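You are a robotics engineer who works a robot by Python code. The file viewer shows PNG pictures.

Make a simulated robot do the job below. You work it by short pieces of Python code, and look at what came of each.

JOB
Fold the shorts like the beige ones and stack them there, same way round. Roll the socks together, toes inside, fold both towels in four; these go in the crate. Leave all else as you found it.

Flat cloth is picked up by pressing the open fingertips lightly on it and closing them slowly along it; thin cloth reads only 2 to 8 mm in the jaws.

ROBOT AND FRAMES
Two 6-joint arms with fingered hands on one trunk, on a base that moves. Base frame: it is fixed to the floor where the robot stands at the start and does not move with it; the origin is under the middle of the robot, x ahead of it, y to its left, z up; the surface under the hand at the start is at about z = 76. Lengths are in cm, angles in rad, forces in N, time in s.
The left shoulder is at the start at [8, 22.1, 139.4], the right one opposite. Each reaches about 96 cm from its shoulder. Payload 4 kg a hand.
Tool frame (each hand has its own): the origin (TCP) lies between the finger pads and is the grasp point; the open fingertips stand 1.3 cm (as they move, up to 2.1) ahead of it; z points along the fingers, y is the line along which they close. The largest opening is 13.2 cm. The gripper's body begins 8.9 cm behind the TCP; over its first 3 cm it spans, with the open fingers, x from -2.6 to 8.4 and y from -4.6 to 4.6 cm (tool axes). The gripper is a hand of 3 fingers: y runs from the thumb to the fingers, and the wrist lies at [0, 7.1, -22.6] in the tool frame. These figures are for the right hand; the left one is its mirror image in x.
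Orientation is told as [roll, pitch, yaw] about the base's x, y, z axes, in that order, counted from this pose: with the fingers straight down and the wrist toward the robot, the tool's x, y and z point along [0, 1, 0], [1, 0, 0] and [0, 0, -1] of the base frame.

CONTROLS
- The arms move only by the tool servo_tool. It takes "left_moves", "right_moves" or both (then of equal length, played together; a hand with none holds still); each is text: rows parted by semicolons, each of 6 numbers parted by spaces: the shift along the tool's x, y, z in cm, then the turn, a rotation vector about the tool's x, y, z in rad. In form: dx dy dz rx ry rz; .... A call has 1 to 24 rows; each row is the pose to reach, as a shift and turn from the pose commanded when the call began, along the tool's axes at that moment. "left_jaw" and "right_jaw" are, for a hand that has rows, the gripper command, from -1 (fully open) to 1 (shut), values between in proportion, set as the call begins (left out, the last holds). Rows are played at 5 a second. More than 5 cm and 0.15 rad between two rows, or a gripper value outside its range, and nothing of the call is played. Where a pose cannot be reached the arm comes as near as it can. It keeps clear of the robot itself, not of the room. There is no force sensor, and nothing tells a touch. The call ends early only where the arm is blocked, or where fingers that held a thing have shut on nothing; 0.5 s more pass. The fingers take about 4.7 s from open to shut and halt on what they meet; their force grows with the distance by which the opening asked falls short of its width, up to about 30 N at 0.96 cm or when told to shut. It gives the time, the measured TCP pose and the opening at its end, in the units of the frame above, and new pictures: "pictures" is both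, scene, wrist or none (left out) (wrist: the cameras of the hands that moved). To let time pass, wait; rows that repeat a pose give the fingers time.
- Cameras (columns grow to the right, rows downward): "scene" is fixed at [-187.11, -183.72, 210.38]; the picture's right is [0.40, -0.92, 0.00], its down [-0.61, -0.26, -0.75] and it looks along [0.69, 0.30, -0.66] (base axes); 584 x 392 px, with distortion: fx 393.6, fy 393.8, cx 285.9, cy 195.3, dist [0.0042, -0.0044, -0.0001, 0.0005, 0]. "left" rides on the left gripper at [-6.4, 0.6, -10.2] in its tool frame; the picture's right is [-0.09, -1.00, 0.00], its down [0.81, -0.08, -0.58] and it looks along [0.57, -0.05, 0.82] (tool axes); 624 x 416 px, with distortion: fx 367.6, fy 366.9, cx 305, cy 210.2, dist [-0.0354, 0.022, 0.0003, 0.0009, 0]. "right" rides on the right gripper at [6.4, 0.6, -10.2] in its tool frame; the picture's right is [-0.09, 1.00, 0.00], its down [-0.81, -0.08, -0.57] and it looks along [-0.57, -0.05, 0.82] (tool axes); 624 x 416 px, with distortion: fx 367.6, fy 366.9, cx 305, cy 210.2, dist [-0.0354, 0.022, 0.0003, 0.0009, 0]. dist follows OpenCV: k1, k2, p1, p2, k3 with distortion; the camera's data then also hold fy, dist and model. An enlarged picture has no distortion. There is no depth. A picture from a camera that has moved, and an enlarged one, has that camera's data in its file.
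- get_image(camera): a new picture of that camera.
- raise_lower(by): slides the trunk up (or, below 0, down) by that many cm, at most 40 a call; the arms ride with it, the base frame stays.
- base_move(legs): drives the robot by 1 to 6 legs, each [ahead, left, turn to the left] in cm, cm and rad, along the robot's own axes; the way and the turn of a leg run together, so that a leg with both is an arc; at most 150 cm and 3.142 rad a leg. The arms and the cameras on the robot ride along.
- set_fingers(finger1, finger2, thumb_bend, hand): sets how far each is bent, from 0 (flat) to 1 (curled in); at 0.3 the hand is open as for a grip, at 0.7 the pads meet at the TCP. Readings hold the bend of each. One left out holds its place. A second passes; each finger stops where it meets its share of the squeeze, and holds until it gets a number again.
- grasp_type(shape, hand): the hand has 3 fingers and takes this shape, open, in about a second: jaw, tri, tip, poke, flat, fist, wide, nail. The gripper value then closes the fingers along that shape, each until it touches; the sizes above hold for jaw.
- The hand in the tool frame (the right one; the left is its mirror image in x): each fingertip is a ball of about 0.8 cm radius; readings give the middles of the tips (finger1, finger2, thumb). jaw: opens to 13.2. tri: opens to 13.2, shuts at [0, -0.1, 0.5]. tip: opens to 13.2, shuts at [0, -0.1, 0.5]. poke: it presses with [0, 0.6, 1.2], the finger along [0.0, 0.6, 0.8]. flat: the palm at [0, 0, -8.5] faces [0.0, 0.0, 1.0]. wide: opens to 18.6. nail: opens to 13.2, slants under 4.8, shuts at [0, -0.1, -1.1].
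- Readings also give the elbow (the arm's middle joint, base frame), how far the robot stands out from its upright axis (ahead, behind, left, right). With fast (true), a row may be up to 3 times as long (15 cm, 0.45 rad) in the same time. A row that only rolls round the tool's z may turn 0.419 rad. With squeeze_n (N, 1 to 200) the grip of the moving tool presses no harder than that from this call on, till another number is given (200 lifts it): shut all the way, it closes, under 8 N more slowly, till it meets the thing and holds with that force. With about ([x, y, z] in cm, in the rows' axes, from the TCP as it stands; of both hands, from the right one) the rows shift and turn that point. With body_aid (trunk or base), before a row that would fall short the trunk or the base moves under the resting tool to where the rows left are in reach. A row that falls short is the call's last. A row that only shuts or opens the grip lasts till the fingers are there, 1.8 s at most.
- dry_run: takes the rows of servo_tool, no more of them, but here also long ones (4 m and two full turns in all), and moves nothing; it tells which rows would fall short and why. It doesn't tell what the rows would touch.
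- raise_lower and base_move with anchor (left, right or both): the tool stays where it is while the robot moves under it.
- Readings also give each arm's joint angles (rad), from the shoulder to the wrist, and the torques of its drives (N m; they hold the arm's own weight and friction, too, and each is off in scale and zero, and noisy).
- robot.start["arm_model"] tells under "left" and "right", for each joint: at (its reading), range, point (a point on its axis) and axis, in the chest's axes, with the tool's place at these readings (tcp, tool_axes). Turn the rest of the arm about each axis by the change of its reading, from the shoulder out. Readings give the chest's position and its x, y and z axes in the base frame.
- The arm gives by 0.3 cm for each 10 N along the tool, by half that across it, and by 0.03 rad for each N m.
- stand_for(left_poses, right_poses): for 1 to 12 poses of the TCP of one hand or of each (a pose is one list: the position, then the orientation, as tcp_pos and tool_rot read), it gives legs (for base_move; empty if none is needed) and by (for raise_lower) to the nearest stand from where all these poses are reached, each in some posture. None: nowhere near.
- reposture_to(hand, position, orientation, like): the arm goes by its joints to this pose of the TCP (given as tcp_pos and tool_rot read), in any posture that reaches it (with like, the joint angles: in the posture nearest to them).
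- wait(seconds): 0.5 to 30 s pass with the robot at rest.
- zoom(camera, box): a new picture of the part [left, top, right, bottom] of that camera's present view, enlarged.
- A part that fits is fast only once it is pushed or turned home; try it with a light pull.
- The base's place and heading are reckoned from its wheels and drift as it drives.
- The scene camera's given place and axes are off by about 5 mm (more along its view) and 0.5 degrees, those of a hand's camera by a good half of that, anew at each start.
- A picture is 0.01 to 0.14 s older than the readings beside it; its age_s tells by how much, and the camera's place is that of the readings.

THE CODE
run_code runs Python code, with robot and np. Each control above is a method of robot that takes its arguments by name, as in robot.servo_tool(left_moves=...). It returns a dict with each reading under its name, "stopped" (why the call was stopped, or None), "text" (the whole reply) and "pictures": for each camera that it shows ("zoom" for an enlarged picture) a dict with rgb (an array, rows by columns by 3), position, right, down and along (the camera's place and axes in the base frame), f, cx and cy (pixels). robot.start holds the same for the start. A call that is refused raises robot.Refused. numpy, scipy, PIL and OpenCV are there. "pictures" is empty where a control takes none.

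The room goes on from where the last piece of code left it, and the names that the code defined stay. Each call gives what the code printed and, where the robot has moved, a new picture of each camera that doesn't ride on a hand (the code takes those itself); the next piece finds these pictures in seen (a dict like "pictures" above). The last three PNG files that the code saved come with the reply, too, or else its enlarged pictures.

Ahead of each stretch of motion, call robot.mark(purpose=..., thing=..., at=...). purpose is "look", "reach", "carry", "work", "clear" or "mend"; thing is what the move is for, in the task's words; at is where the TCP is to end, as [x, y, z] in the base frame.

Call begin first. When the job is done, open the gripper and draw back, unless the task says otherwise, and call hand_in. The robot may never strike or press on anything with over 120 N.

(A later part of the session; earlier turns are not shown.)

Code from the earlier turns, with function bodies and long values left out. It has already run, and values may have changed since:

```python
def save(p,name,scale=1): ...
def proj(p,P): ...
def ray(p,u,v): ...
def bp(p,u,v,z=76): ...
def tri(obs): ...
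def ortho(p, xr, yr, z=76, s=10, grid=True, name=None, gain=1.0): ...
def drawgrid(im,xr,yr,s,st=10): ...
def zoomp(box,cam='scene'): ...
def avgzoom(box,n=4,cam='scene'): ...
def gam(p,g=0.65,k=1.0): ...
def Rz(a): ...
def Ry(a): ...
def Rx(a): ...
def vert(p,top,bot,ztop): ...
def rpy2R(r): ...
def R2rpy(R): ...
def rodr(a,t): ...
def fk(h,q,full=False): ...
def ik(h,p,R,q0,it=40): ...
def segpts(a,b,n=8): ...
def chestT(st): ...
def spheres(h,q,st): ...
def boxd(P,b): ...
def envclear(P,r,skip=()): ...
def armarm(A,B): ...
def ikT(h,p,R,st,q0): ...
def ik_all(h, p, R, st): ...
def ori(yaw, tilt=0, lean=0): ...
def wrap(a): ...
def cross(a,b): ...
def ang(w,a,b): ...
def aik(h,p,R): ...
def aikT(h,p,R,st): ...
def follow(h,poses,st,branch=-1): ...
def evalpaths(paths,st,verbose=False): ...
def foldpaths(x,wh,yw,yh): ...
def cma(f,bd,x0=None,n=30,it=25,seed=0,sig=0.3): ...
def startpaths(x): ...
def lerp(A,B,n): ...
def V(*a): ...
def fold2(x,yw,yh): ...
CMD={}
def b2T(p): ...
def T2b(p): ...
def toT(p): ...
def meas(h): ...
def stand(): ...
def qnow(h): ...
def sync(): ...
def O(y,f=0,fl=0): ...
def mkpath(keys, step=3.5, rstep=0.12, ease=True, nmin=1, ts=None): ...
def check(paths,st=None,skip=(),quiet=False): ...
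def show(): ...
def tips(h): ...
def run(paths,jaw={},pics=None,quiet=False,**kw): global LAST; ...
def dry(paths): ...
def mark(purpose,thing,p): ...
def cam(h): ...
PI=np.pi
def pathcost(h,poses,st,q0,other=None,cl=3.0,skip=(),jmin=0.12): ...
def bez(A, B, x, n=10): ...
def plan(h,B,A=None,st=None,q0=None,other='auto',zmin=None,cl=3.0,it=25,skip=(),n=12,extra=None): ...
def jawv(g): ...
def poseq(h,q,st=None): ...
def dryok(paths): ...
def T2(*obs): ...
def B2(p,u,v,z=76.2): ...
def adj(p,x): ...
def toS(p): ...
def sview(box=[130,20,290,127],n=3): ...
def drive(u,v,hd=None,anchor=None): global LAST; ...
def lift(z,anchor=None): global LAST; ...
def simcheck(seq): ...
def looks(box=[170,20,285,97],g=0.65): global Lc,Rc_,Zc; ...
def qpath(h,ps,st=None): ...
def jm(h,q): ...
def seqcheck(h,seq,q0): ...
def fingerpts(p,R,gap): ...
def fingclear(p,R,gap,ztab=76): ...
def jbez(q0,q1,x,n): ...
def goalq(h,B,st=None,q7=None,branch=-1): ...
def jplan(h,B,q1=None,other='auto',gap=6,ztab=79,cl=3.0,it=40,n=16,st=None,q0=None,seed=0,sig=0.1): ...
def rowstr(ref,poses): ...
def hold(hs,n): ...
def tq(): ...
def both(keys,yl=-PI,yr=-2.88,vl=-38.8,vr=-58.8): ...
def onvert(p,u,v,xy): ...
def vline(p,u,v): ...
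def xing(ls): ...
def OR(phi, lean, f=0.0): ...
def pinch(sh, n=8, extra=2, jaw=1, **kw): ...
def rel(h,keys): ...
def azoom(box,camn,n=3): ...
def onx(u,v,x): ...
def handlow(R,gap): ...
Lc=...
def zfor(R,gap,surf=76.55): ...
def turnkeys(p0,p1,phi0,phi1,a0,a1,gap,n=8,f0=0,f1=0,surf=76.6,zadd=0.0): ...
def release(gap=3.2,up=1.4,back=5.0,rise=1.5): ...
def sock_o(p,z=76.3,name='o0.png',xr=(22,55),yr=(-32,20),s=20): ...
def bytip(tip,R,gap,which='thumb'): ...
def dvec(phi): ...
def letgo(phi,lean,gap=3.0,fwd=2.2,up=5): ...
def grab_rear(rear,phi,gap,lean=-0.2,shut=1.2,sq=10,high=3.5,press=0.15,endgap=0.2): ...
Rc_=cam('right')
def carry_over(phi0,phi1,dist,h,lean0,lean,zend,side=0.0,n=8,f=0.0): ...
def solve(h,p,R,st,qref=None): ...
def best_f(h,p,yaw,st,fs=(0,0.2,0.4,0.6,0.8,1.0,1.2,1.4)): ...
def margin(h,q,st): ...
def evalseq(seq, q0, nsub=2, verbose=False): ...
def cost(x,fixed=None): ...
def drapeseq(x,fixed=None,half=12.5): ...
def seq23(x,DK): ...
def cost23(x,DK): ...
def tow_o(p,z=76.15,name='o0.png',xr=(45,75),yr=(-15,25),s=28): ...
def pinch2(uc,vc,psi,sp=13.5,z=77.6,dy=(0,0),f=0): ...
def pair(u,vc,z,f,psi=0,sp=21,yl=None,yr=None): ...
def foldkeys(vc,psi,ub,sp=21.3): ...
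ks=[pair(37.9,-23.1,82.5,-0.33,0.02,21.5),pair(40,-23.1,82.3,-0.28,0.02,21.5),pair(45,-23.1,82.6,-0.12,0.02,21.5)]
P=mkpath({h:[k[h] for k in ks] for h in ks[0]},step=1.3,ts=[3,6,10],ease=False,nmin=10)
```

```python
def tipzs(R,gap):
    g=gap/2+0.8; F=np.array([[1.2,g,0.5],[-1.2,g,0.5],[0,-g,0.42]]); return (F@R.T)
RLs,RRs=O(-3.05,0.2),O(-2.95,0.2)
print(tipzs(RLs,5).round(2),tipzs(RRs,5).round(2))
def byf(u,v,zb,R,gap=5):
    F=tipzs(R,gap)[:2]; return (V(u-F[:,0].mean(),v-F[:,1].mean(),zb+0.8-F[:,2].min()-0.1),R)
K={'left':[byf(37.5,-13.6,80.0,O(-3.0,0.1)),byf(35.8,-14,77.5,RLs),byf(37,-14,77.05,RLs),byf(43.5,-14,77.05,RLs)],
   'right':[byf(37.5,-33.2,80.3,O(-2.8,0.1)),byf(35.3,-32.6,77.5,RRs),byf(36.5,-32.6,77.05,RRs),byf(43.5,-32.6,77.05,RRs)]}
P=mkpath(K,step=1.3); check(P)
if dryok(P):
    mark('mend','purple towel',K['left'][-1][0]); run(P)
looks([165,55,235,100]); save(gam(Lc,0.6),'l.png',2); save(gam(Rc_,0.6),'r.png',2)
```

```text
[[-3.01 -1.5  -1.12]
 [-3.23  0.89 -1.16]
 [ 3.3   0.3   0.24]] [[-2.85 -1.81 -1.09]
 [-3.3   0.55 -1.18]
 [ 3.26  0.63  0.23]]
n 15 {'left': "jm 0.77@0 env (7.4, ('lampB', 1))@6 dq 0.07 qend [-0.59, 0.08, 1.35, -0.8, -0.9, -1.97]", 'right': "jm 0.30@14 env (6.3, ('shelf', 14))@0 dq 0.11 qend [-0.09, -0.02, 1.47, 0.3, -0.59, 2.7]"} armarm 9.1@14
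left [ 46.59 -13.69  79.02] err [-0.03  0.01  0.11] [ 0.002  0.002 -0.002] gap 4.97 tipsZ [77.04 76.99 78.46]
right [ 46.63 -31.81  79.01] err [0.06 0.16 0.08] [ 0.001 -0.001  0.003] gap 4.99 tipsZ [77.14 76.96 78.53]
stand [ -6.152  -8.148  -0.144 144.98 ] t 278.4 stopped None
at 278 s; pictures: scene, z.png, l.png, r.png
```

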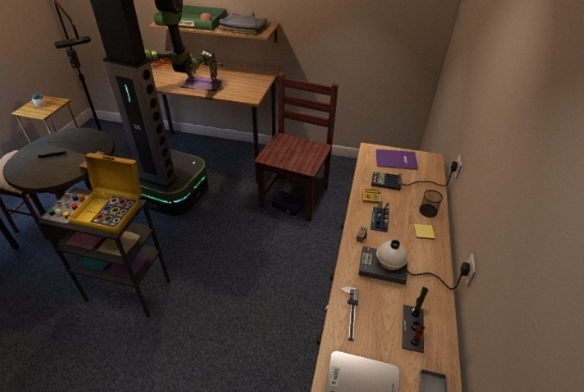

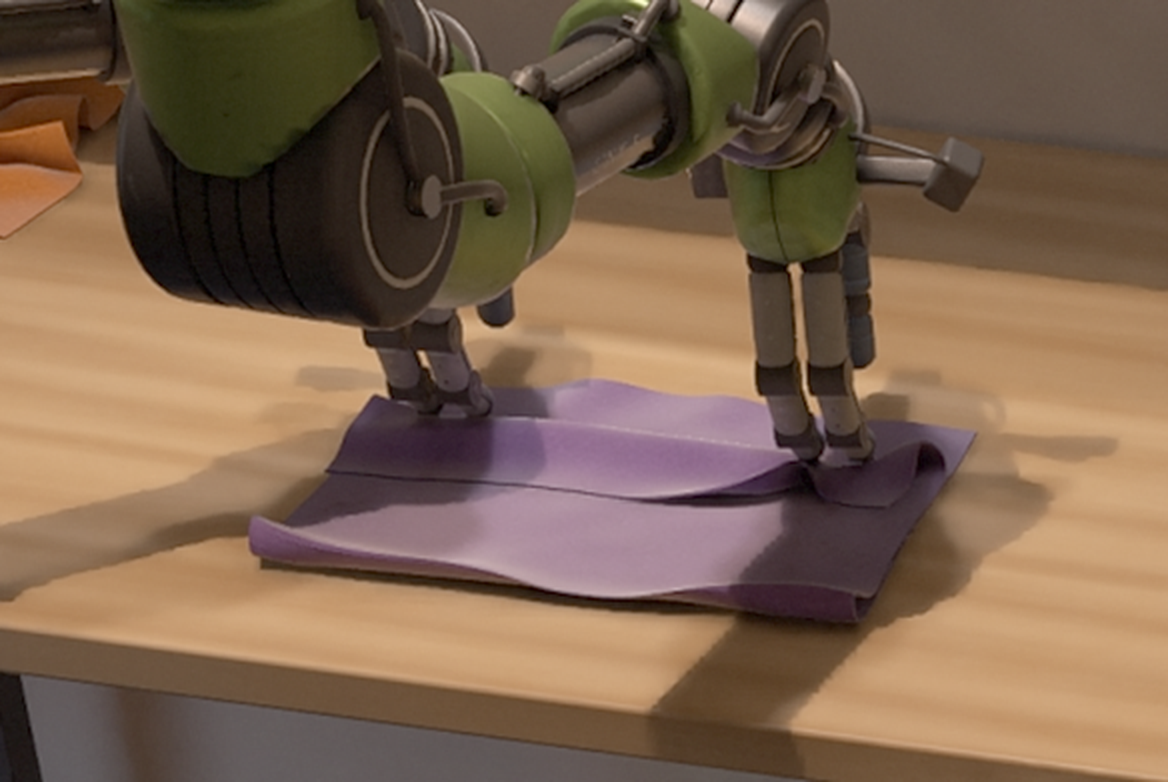

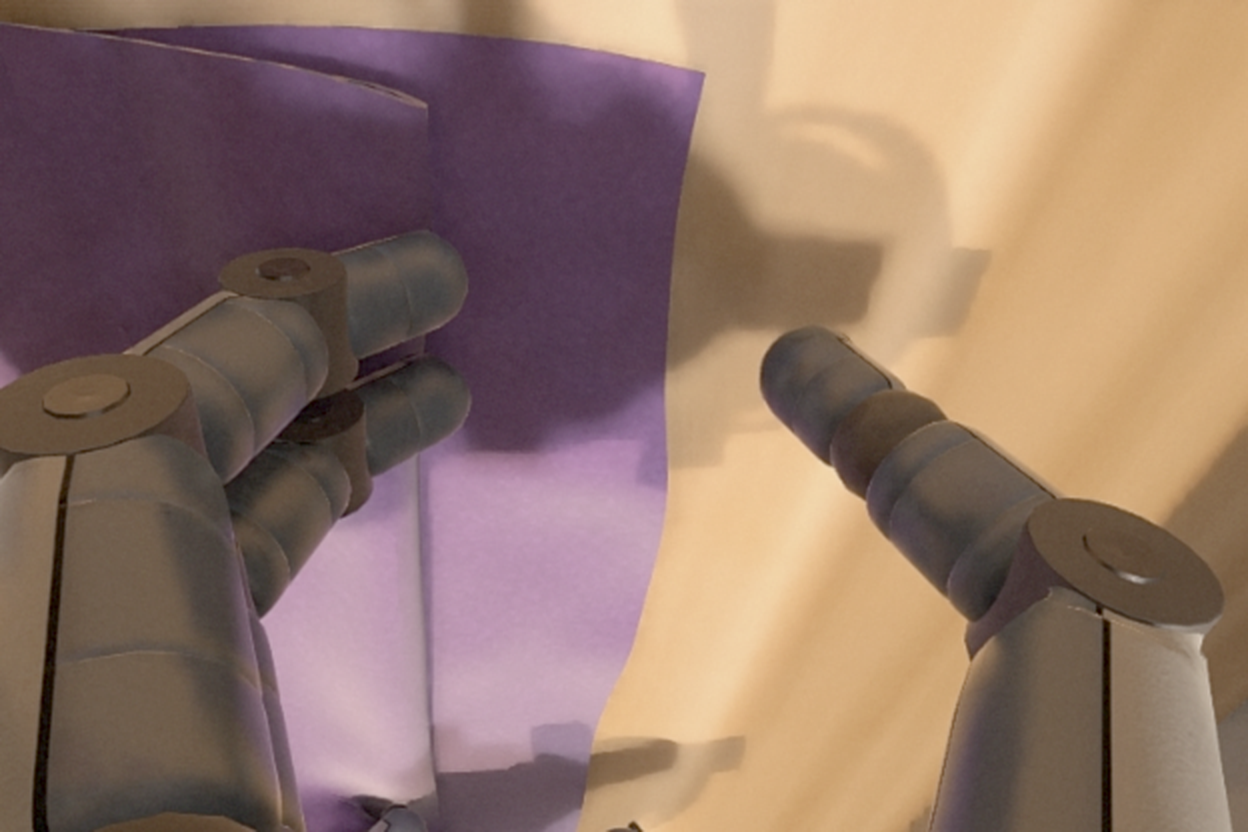

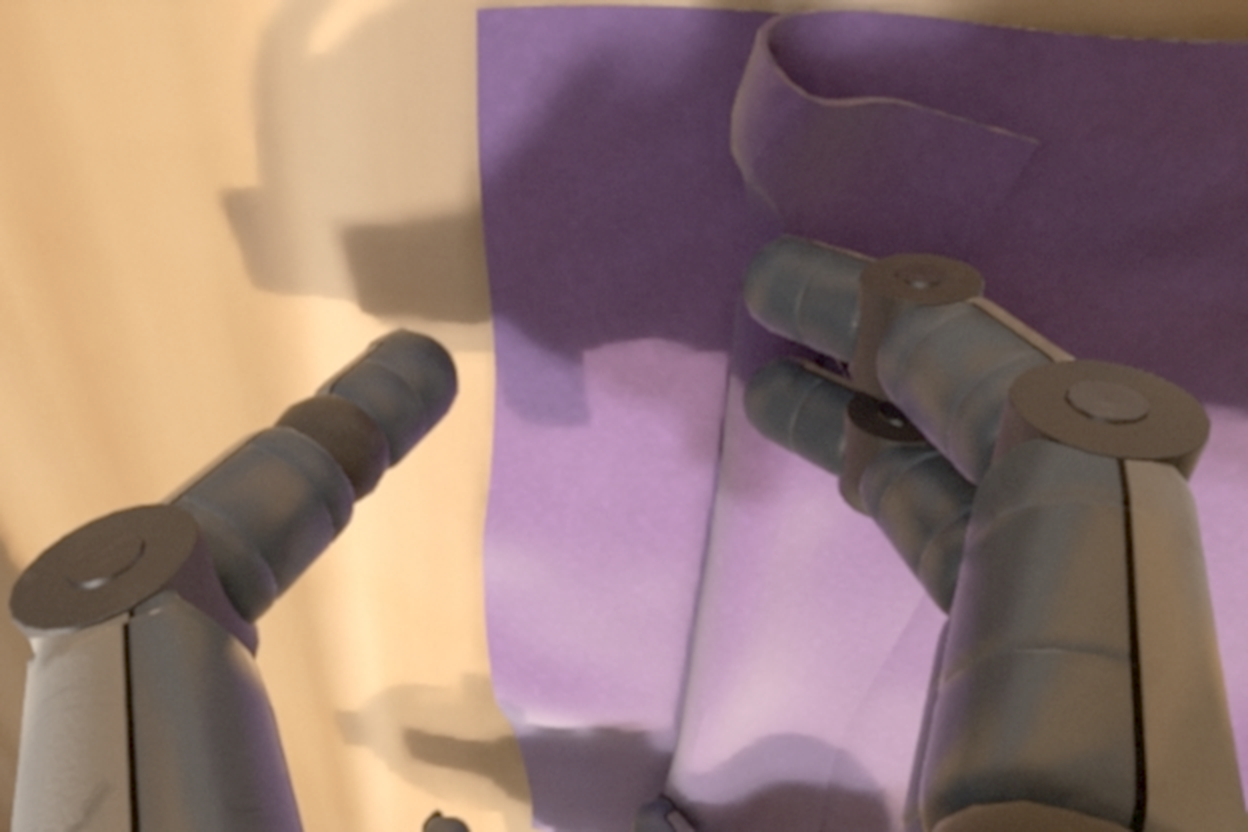

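```python
print('R flap corner',B2(Rc_,1038,142,76.8),'edge',B2(Rc_,900,670,76.9),B2(Rc_,830,825,76.8),'curl',B2(Rc_,720,450,77),'bottom',B2(Rc_,478,10,76.2))
print('L curl',B2(Lc,428,105,77),'bottom',B2(Lc,705,73,76.2),'scene flap edge',B2(Zc,328,471,76.7),B2(Zc,480,482,76.7),B2(Zc,640,497,76.7),'fold',B2(Zc,260,560,76.1),B2(Zc,860,621,76.1))
tow_o(Rc_,76.8,name='o1.png',xr=(26,54),yr=(-42,-5),s=28)
```

```text
R flap corner [ 41.  -36.1  76.8] edge [ 39.2 -24.2  76.9] [ 38.8 -16.8  76.8] curl [ 44.5 -29.6  77. ] bottom [ 49.9 -36.7  76.2]
L curl [ 43.5 -10.2  77. ] bottom [47.9 -9.3 76.2] scene flap edge [ 37.2 -10.7  76.7] [ 38.  -17.6  76.7] [ 38.6 -25.1  76.7] fold [ 29.5 -11.   76.1] [ 31.4 -38.4  76.1]
at 278 s; pictures: o1.png
```

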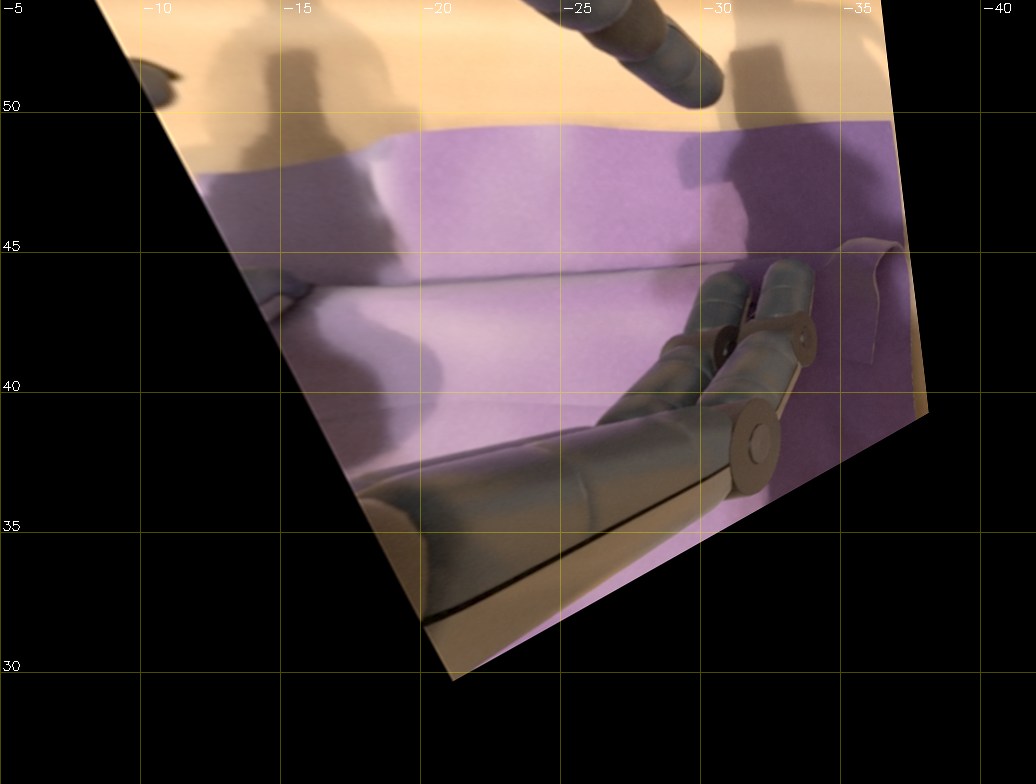

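```python
K={'left':[byf(42.5,-14,78.6,RLs),byf(38.4,-14,78.2,RLs),byf(38.4,-14,76.87,RLs),byf(44,-14,76.85,RLs),byf(49.3,-14,76.85,RLs)],
   'right':[byf(43,-32.6,78.8,RRs),byf(39.3,-32.2,78.4,RRs),byf(39.3,-32.2,76.97,RRs),byf(45,-32.2,76.95,RRs),byf(50,-32.2,76.9,RRs)]}
P=mkpath(K,step=1.4,ts=[1.5,4.2,5.8,10,14],ease=False,nmin=14); check(P)
if dryok(P):
    mark('mend','purple towel',K['left'][-1][0]); run(P)
looks([165,55,235,100]); save(gam(Lc,0.6),'l.png',2); save(gam(Rc_,0.6),'r.png',2)
```

```text
n 16 {'left': "jm 0.87@4 env (7.6, ('lampB', 1))@4 dq 0.04 qend [-0.5, 0.22, 1.17, -0.79, -0.81, -2.01]", 'right': "jm 0.27@3 env (8.7, ('shelf', 14))@15 dq 0.04 qend [-0.1, 0.16, 1.25, 0.3, -0.55, 2.71]"} armarm 8.7@15
left [ 52.42 -13.77  78.82] err [-0.01 -0.07  0.11] [ 0.002  0.002 -0.002] gap 4.97 tipsZ [76.84 76.79 78.26]
right [ 53.11 -31.45  78.91] err [0.03 0.12 0.13] [-0.001 -0.003  0.003] gap 4.99 tipsZ [77.03 76.85 78.44]
stand [ -6.131  -8.141  -0.144 144.99 ] t 282.8 stopped None
at 283 s; pictures: scene, z.png, l.png, r.png
```

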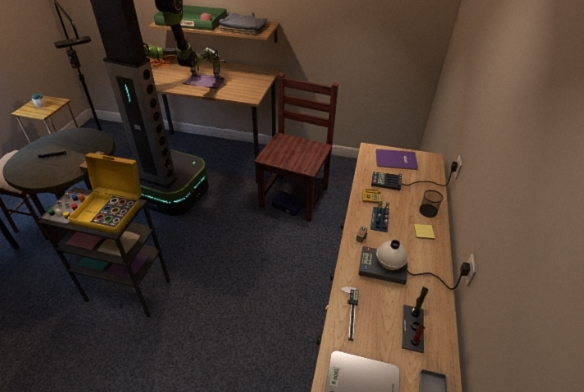

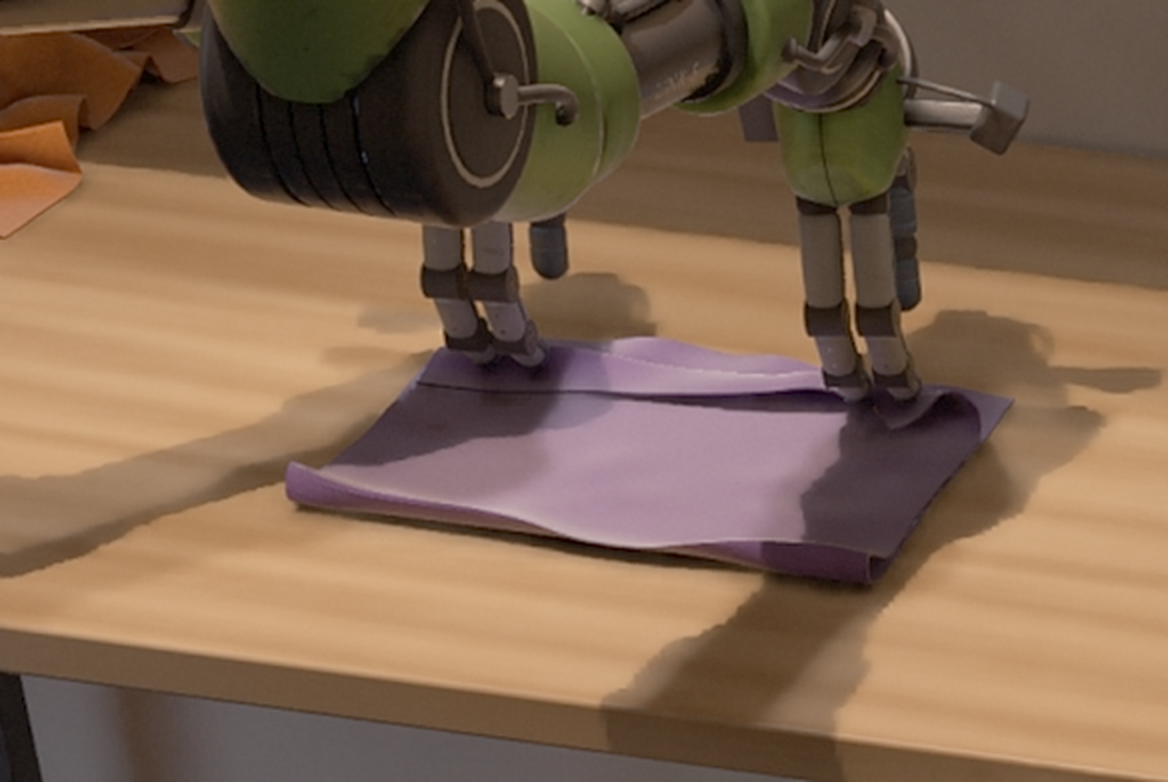

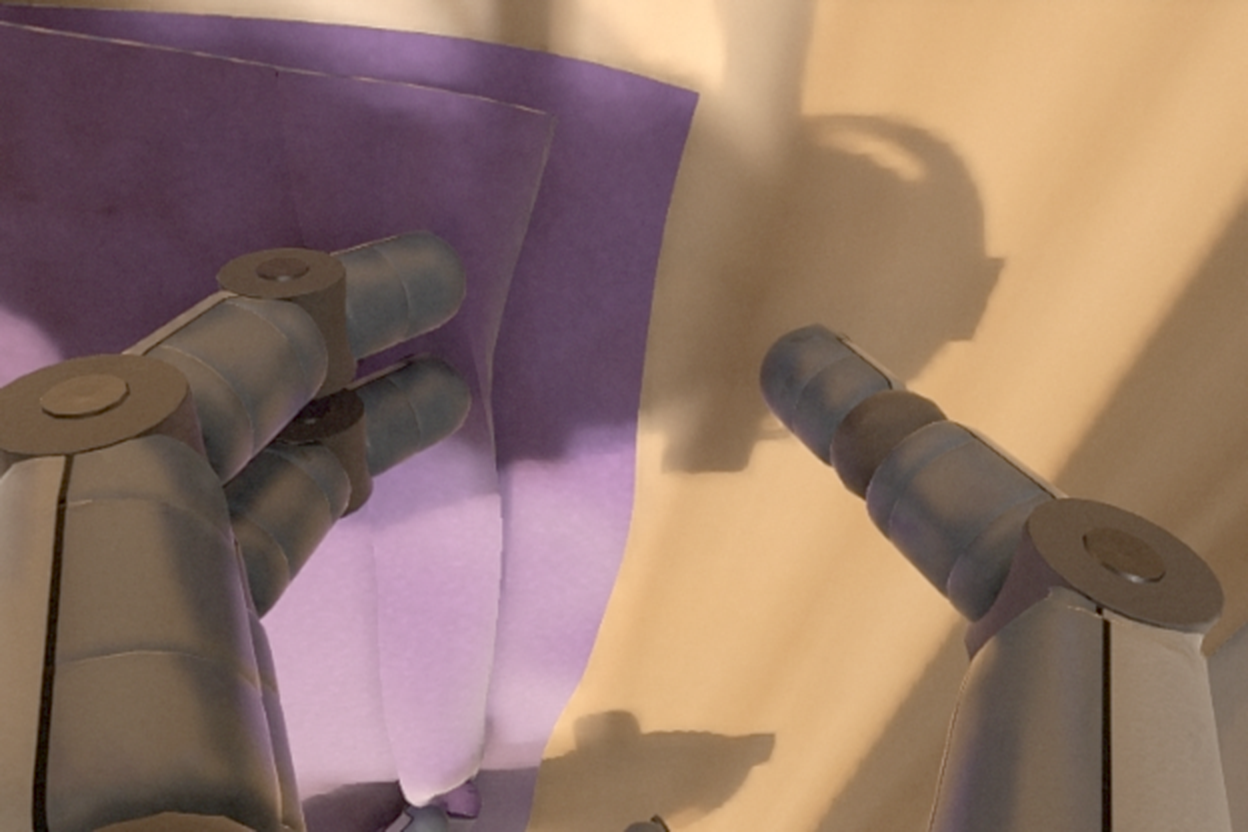

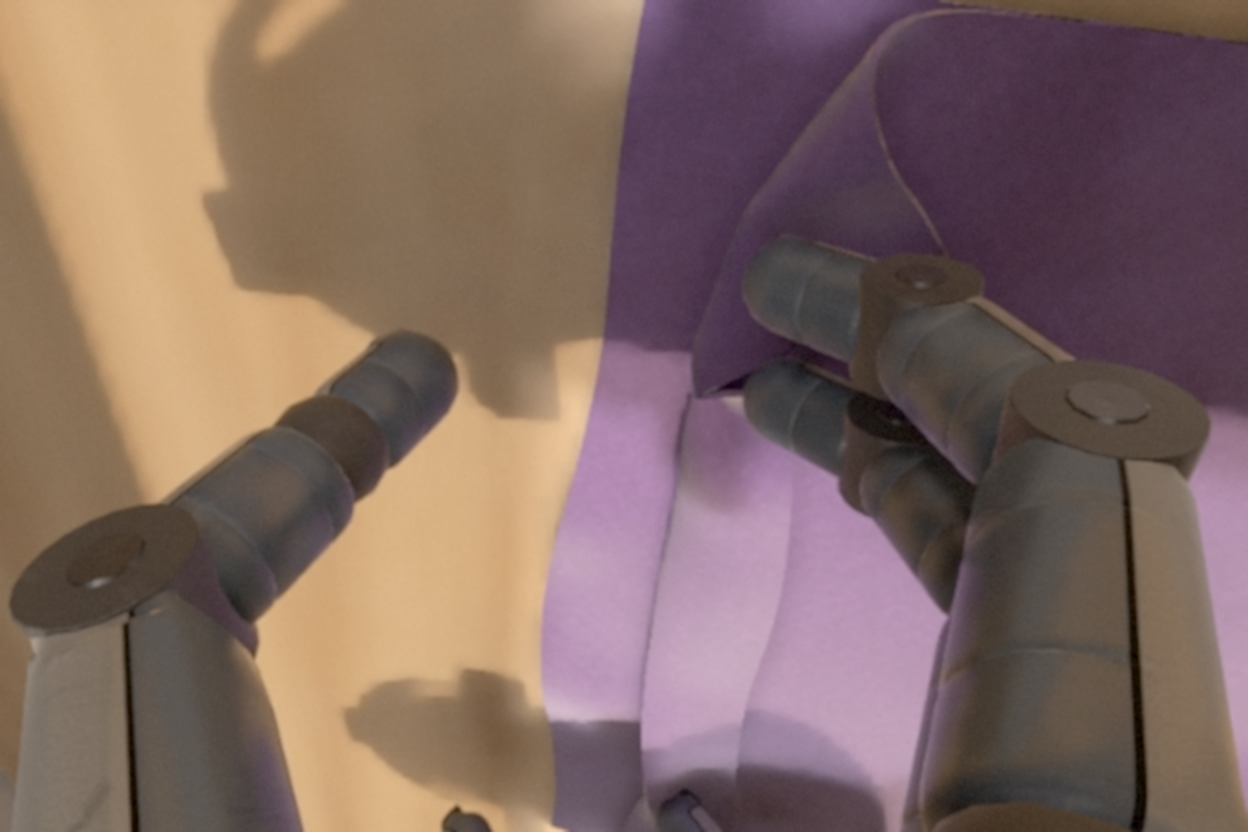

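```python
K={'left':[byf(50.5,-14,77.1,RLs),byf(52.5,-14,77.6,RLs),byf(54.5,-14,78.6,RLs)],
   'right':[byf(51.3,-32.2,77.2,RRs),byf(53.3,-32.2,77.6,RRs),byf(55.5,-32.2,78.4,RRs)]}
P=mkpath(K,step=1.3); check(P)
if dryok(P):
    mark('mend','purple towel',K['left'][-1][0]); run(P)
looks([165,55,235,100]); save(gam(Lc,0.6),'l.png',2); save(gam(Rc_,0.6),'r.png',2)
```

```text
n 5 {'left': "jm 0.93@4 env (4.7, ('shelf', 14))@4 dq 0.04 qend [-0.44, 0.34, 1.05, -0.76, -0.77, -2.07]", 'right': "jm 0.29@0 env (4.4, ('shelf', 14))@4 dq 0.05 qend [-0.11, 0.32, 1.07, 0.3, -0.53, 2.71]"} armarm 8.7@0
left [ 57.63 -13.77  80.47] err [ 0.01 -0.07  0.01] [ 0.002  0.002 -0.002] gap 4.97 tipsZ [78.49 78.44 79.91]
right [ 58.6  -31.4   80.43] err [0.02 0.17 0.15] [-0.001 -0.001  0.003] gap 4.99 tipsZ [78.56 78.38 79.95]
stand [ -6.022  -8.158  -0.144 144.98 ] t 284.2 stopped None
at 285 s; pictures: scene, z.png, l.png, r.png
```

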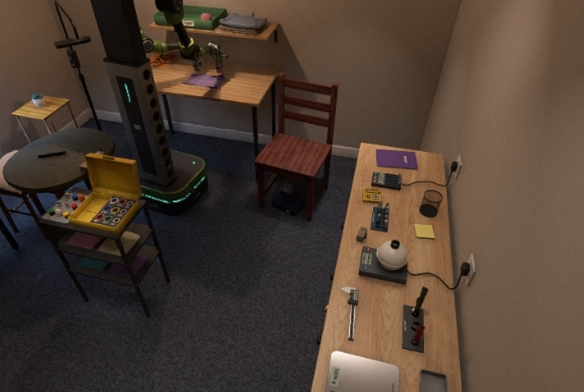

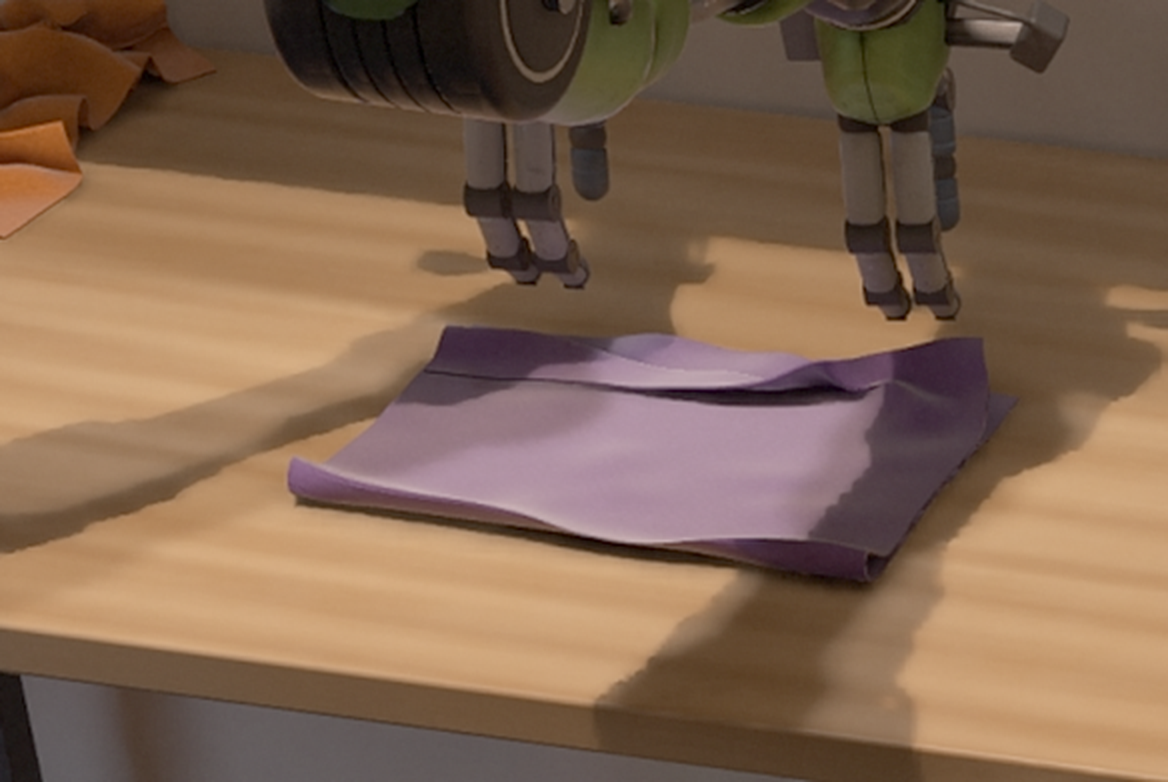

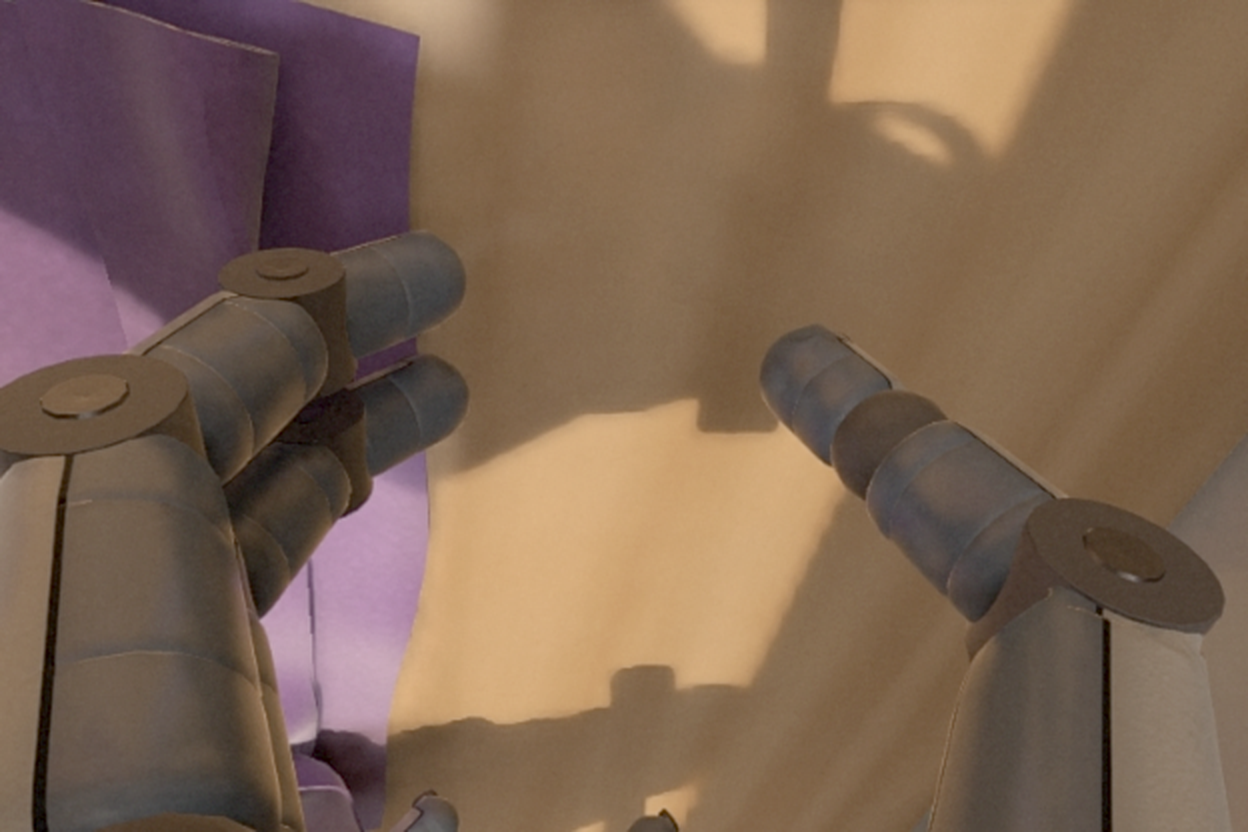

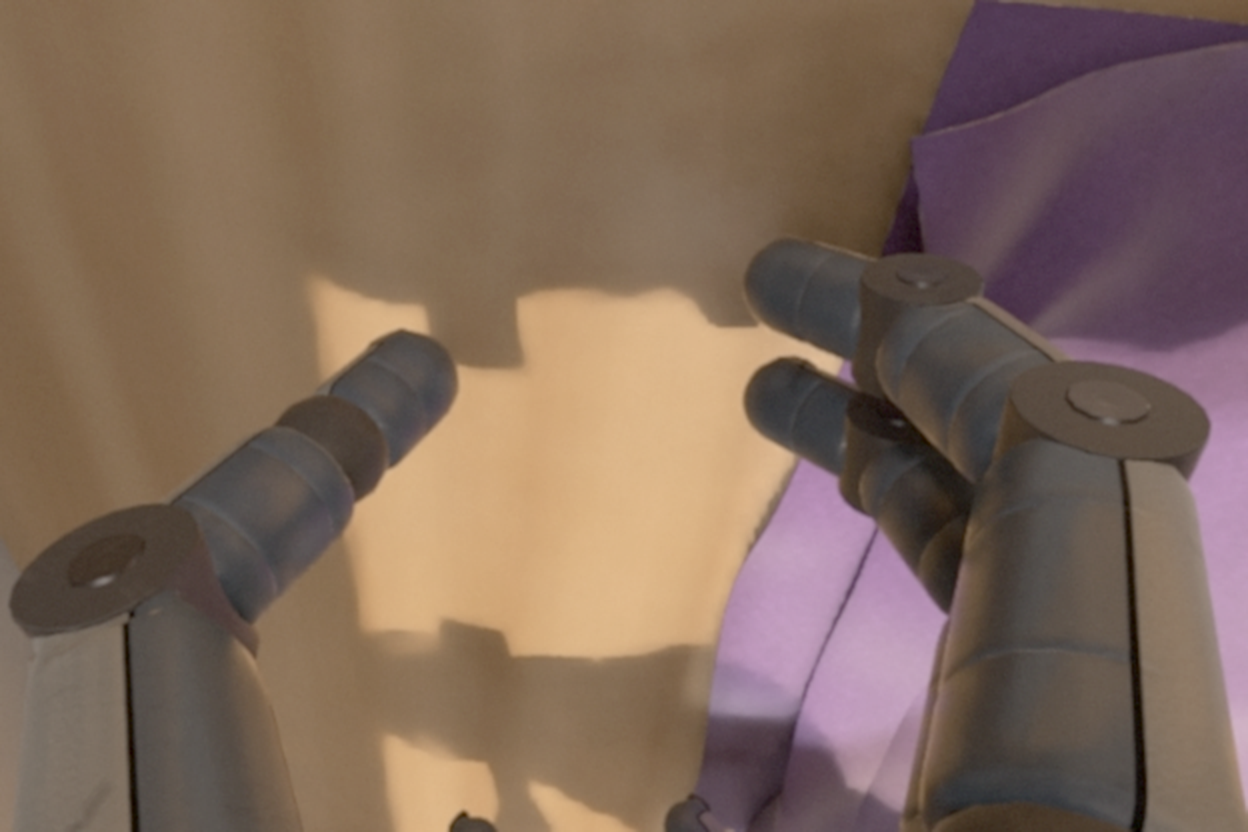

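```python
c=sview([188,70,228,86],6); save(gam(c,0.55),'c.png',2)
tow_o(Rc_,76.7,name='o1.png',xr=(38,62),yr=(-42,-5),s=30); tow_o(Lc,76.7,name='o0.png',xr=(38,62),yr=(-42,-5),s=30)
print([B2(Zc,*p,76.7) for p in [(428,372),(520,380),(600,388)]],[B2(Zc,*p,77.3) for p in [(700,391),(800,388),(880,383)]], B2(Zc,295,502,76.1),B2(Zc,870,580,76.1))
```

```text
[array([ 47.7, -10.6,  76.7]), array([ 48.1, -15. ,  76.7]), array([ 48.3, -18.9,  76.7])] [array([ 48.1, -24. ,  77.3]), array([ 49.7, -28.2,  77.3]), array([ 51.2, -31.5,  77.3])] [ 35.1 -10.   76.1] [ 35.1 -37.4  76.1]
at 285 s; pictures: c.png, o1.png, o0.png
```

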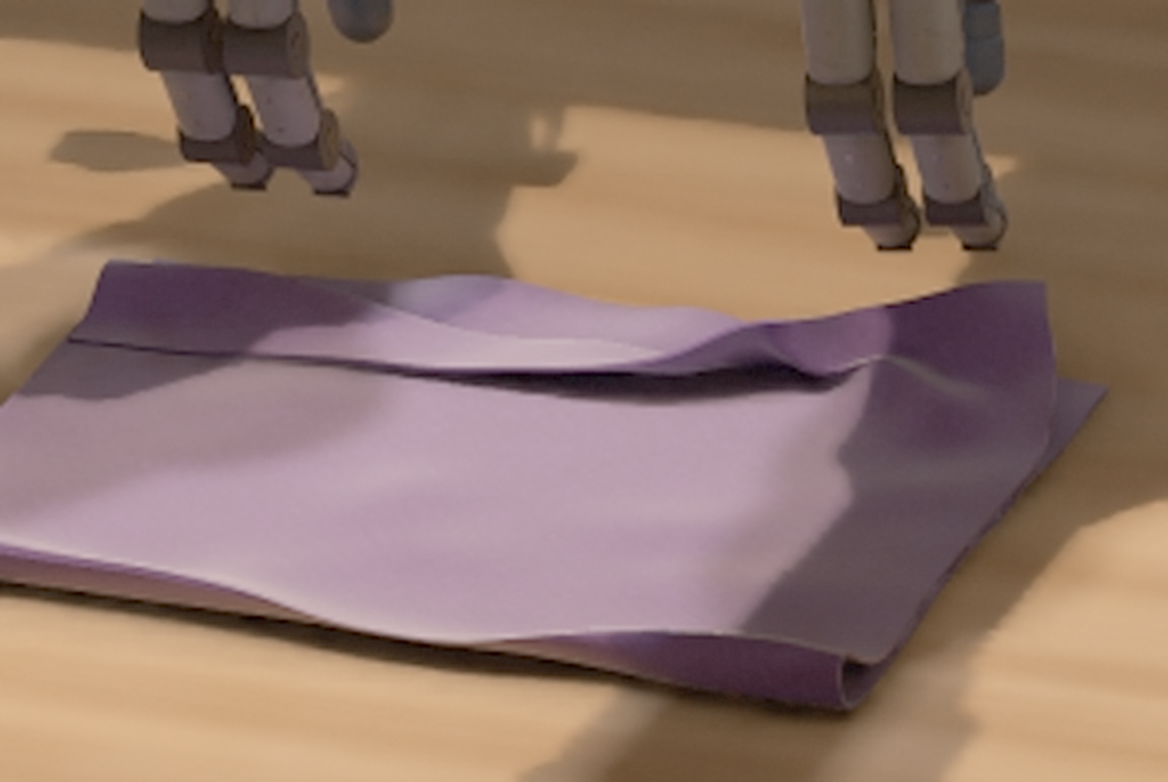

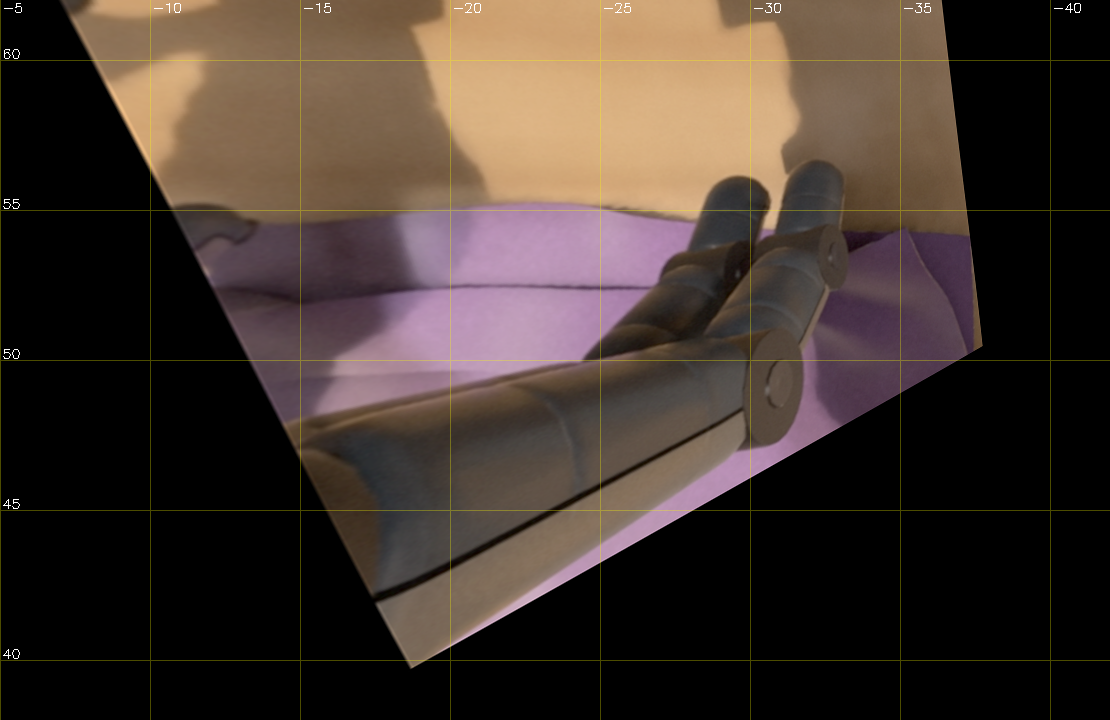

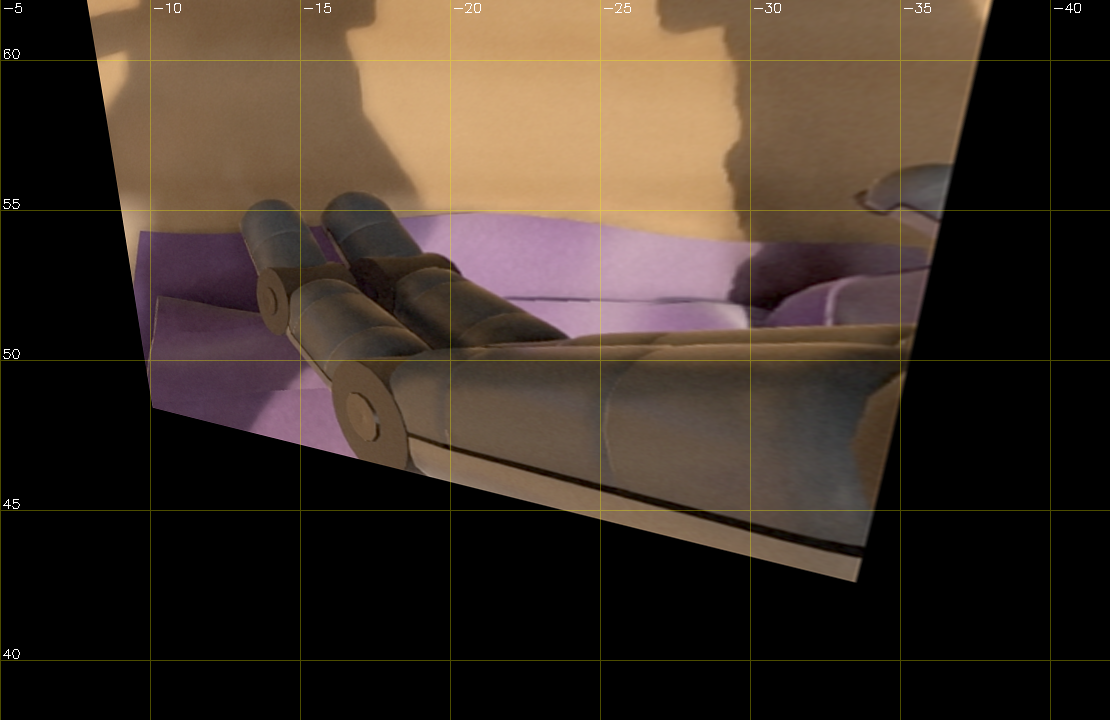

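```python
def OX(yaw,f): return Rz(yaw+PI)@Ry(-f)@ori(-PI)
Rp=OX(-2.25,0.25); print(tipzs(Rp,5).round(2))
KR=[byf(53,-31.5,80.2,OX(-2.8,0.22)),byf(48.5,-32,79.3,OX(-2.5,0.25)),byf(47.6,-32.3,77.1,OX(-2.35,0.25)),byf(49.3,-32,76.8,Rp),byf(51.4,-30.3,76.8,Rp),byf(51.9,-27,76.8,Rp),byf(51.9,-21,76.8,Rp)]
p0=CMD['left'][0]
KL=[(p0+V(-2,0,1.2),O(-3.0,0.2)),(p0+V(-5,1.5,2.5),O(-2.9,0.2)),(p0+V(-7,3,3),O(-2.8,0.2)),(p0+V(-8,4.5,3),O(-2.75,0.2)),(p0+V(-9,6,3),O(-2.7,0.2)),(p0+V(-9.5,9,3),O(-2.6,0.2)),(p0+V(-10,14,3),O(-2.5,0.2))]
P=mkpath({'left':KL,'right':KR},step=1.3,ts=[2.3,5.6,7.4,8.8,11,13.6,18.3],ease=False,nmin=19); check(P)
if dryok(P):
    mark('mend','purple towel',KR[-1][0]); run(P)
looks([165,55,235,100]); save(gam(Lc,0.6),'l.png',2); save(gam(Rc_,0.6),'r.png',2)
```

```text
[[-1.   -3.15 -1.3 ]
 [-2.86 -1.64 -1.3 ]
 [ 2.07  2.57  0.41]]
n 20 {'left': "jm 0.84@15 env (4.7, ('shelf', 14))@0 dq 0.05 qend [-0.33, -0.05, 1.64, -0.77, -1.17, -1.83]", 'right': "jm 0.40@0 env (4.0, ('shelf', 14))@0 dq 0.13 qend [-0.21, 0.3, 1.04, 0.93, -0.84, 1.84]"} armarm 8.3@1
left [47.61  0.28 83.48] err [-0.01 -0.02  0.02] [ 0.001 -0.    -0.002] gap 4.97 tipsZ [81.5  81.69 82.81]
right [ 53.87 -18.43  78.88] err [0.03 0.18 0.08] [-0.    -0.005 -0.002] gap 4.99 tipsZ [76.79 76.7  78.59]
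stand [ -6.132  -8.08   -0.144 144.98 ] t 289.2 stopped None
at 289 s; pictures: scene, z.png, l.png, r.png
```

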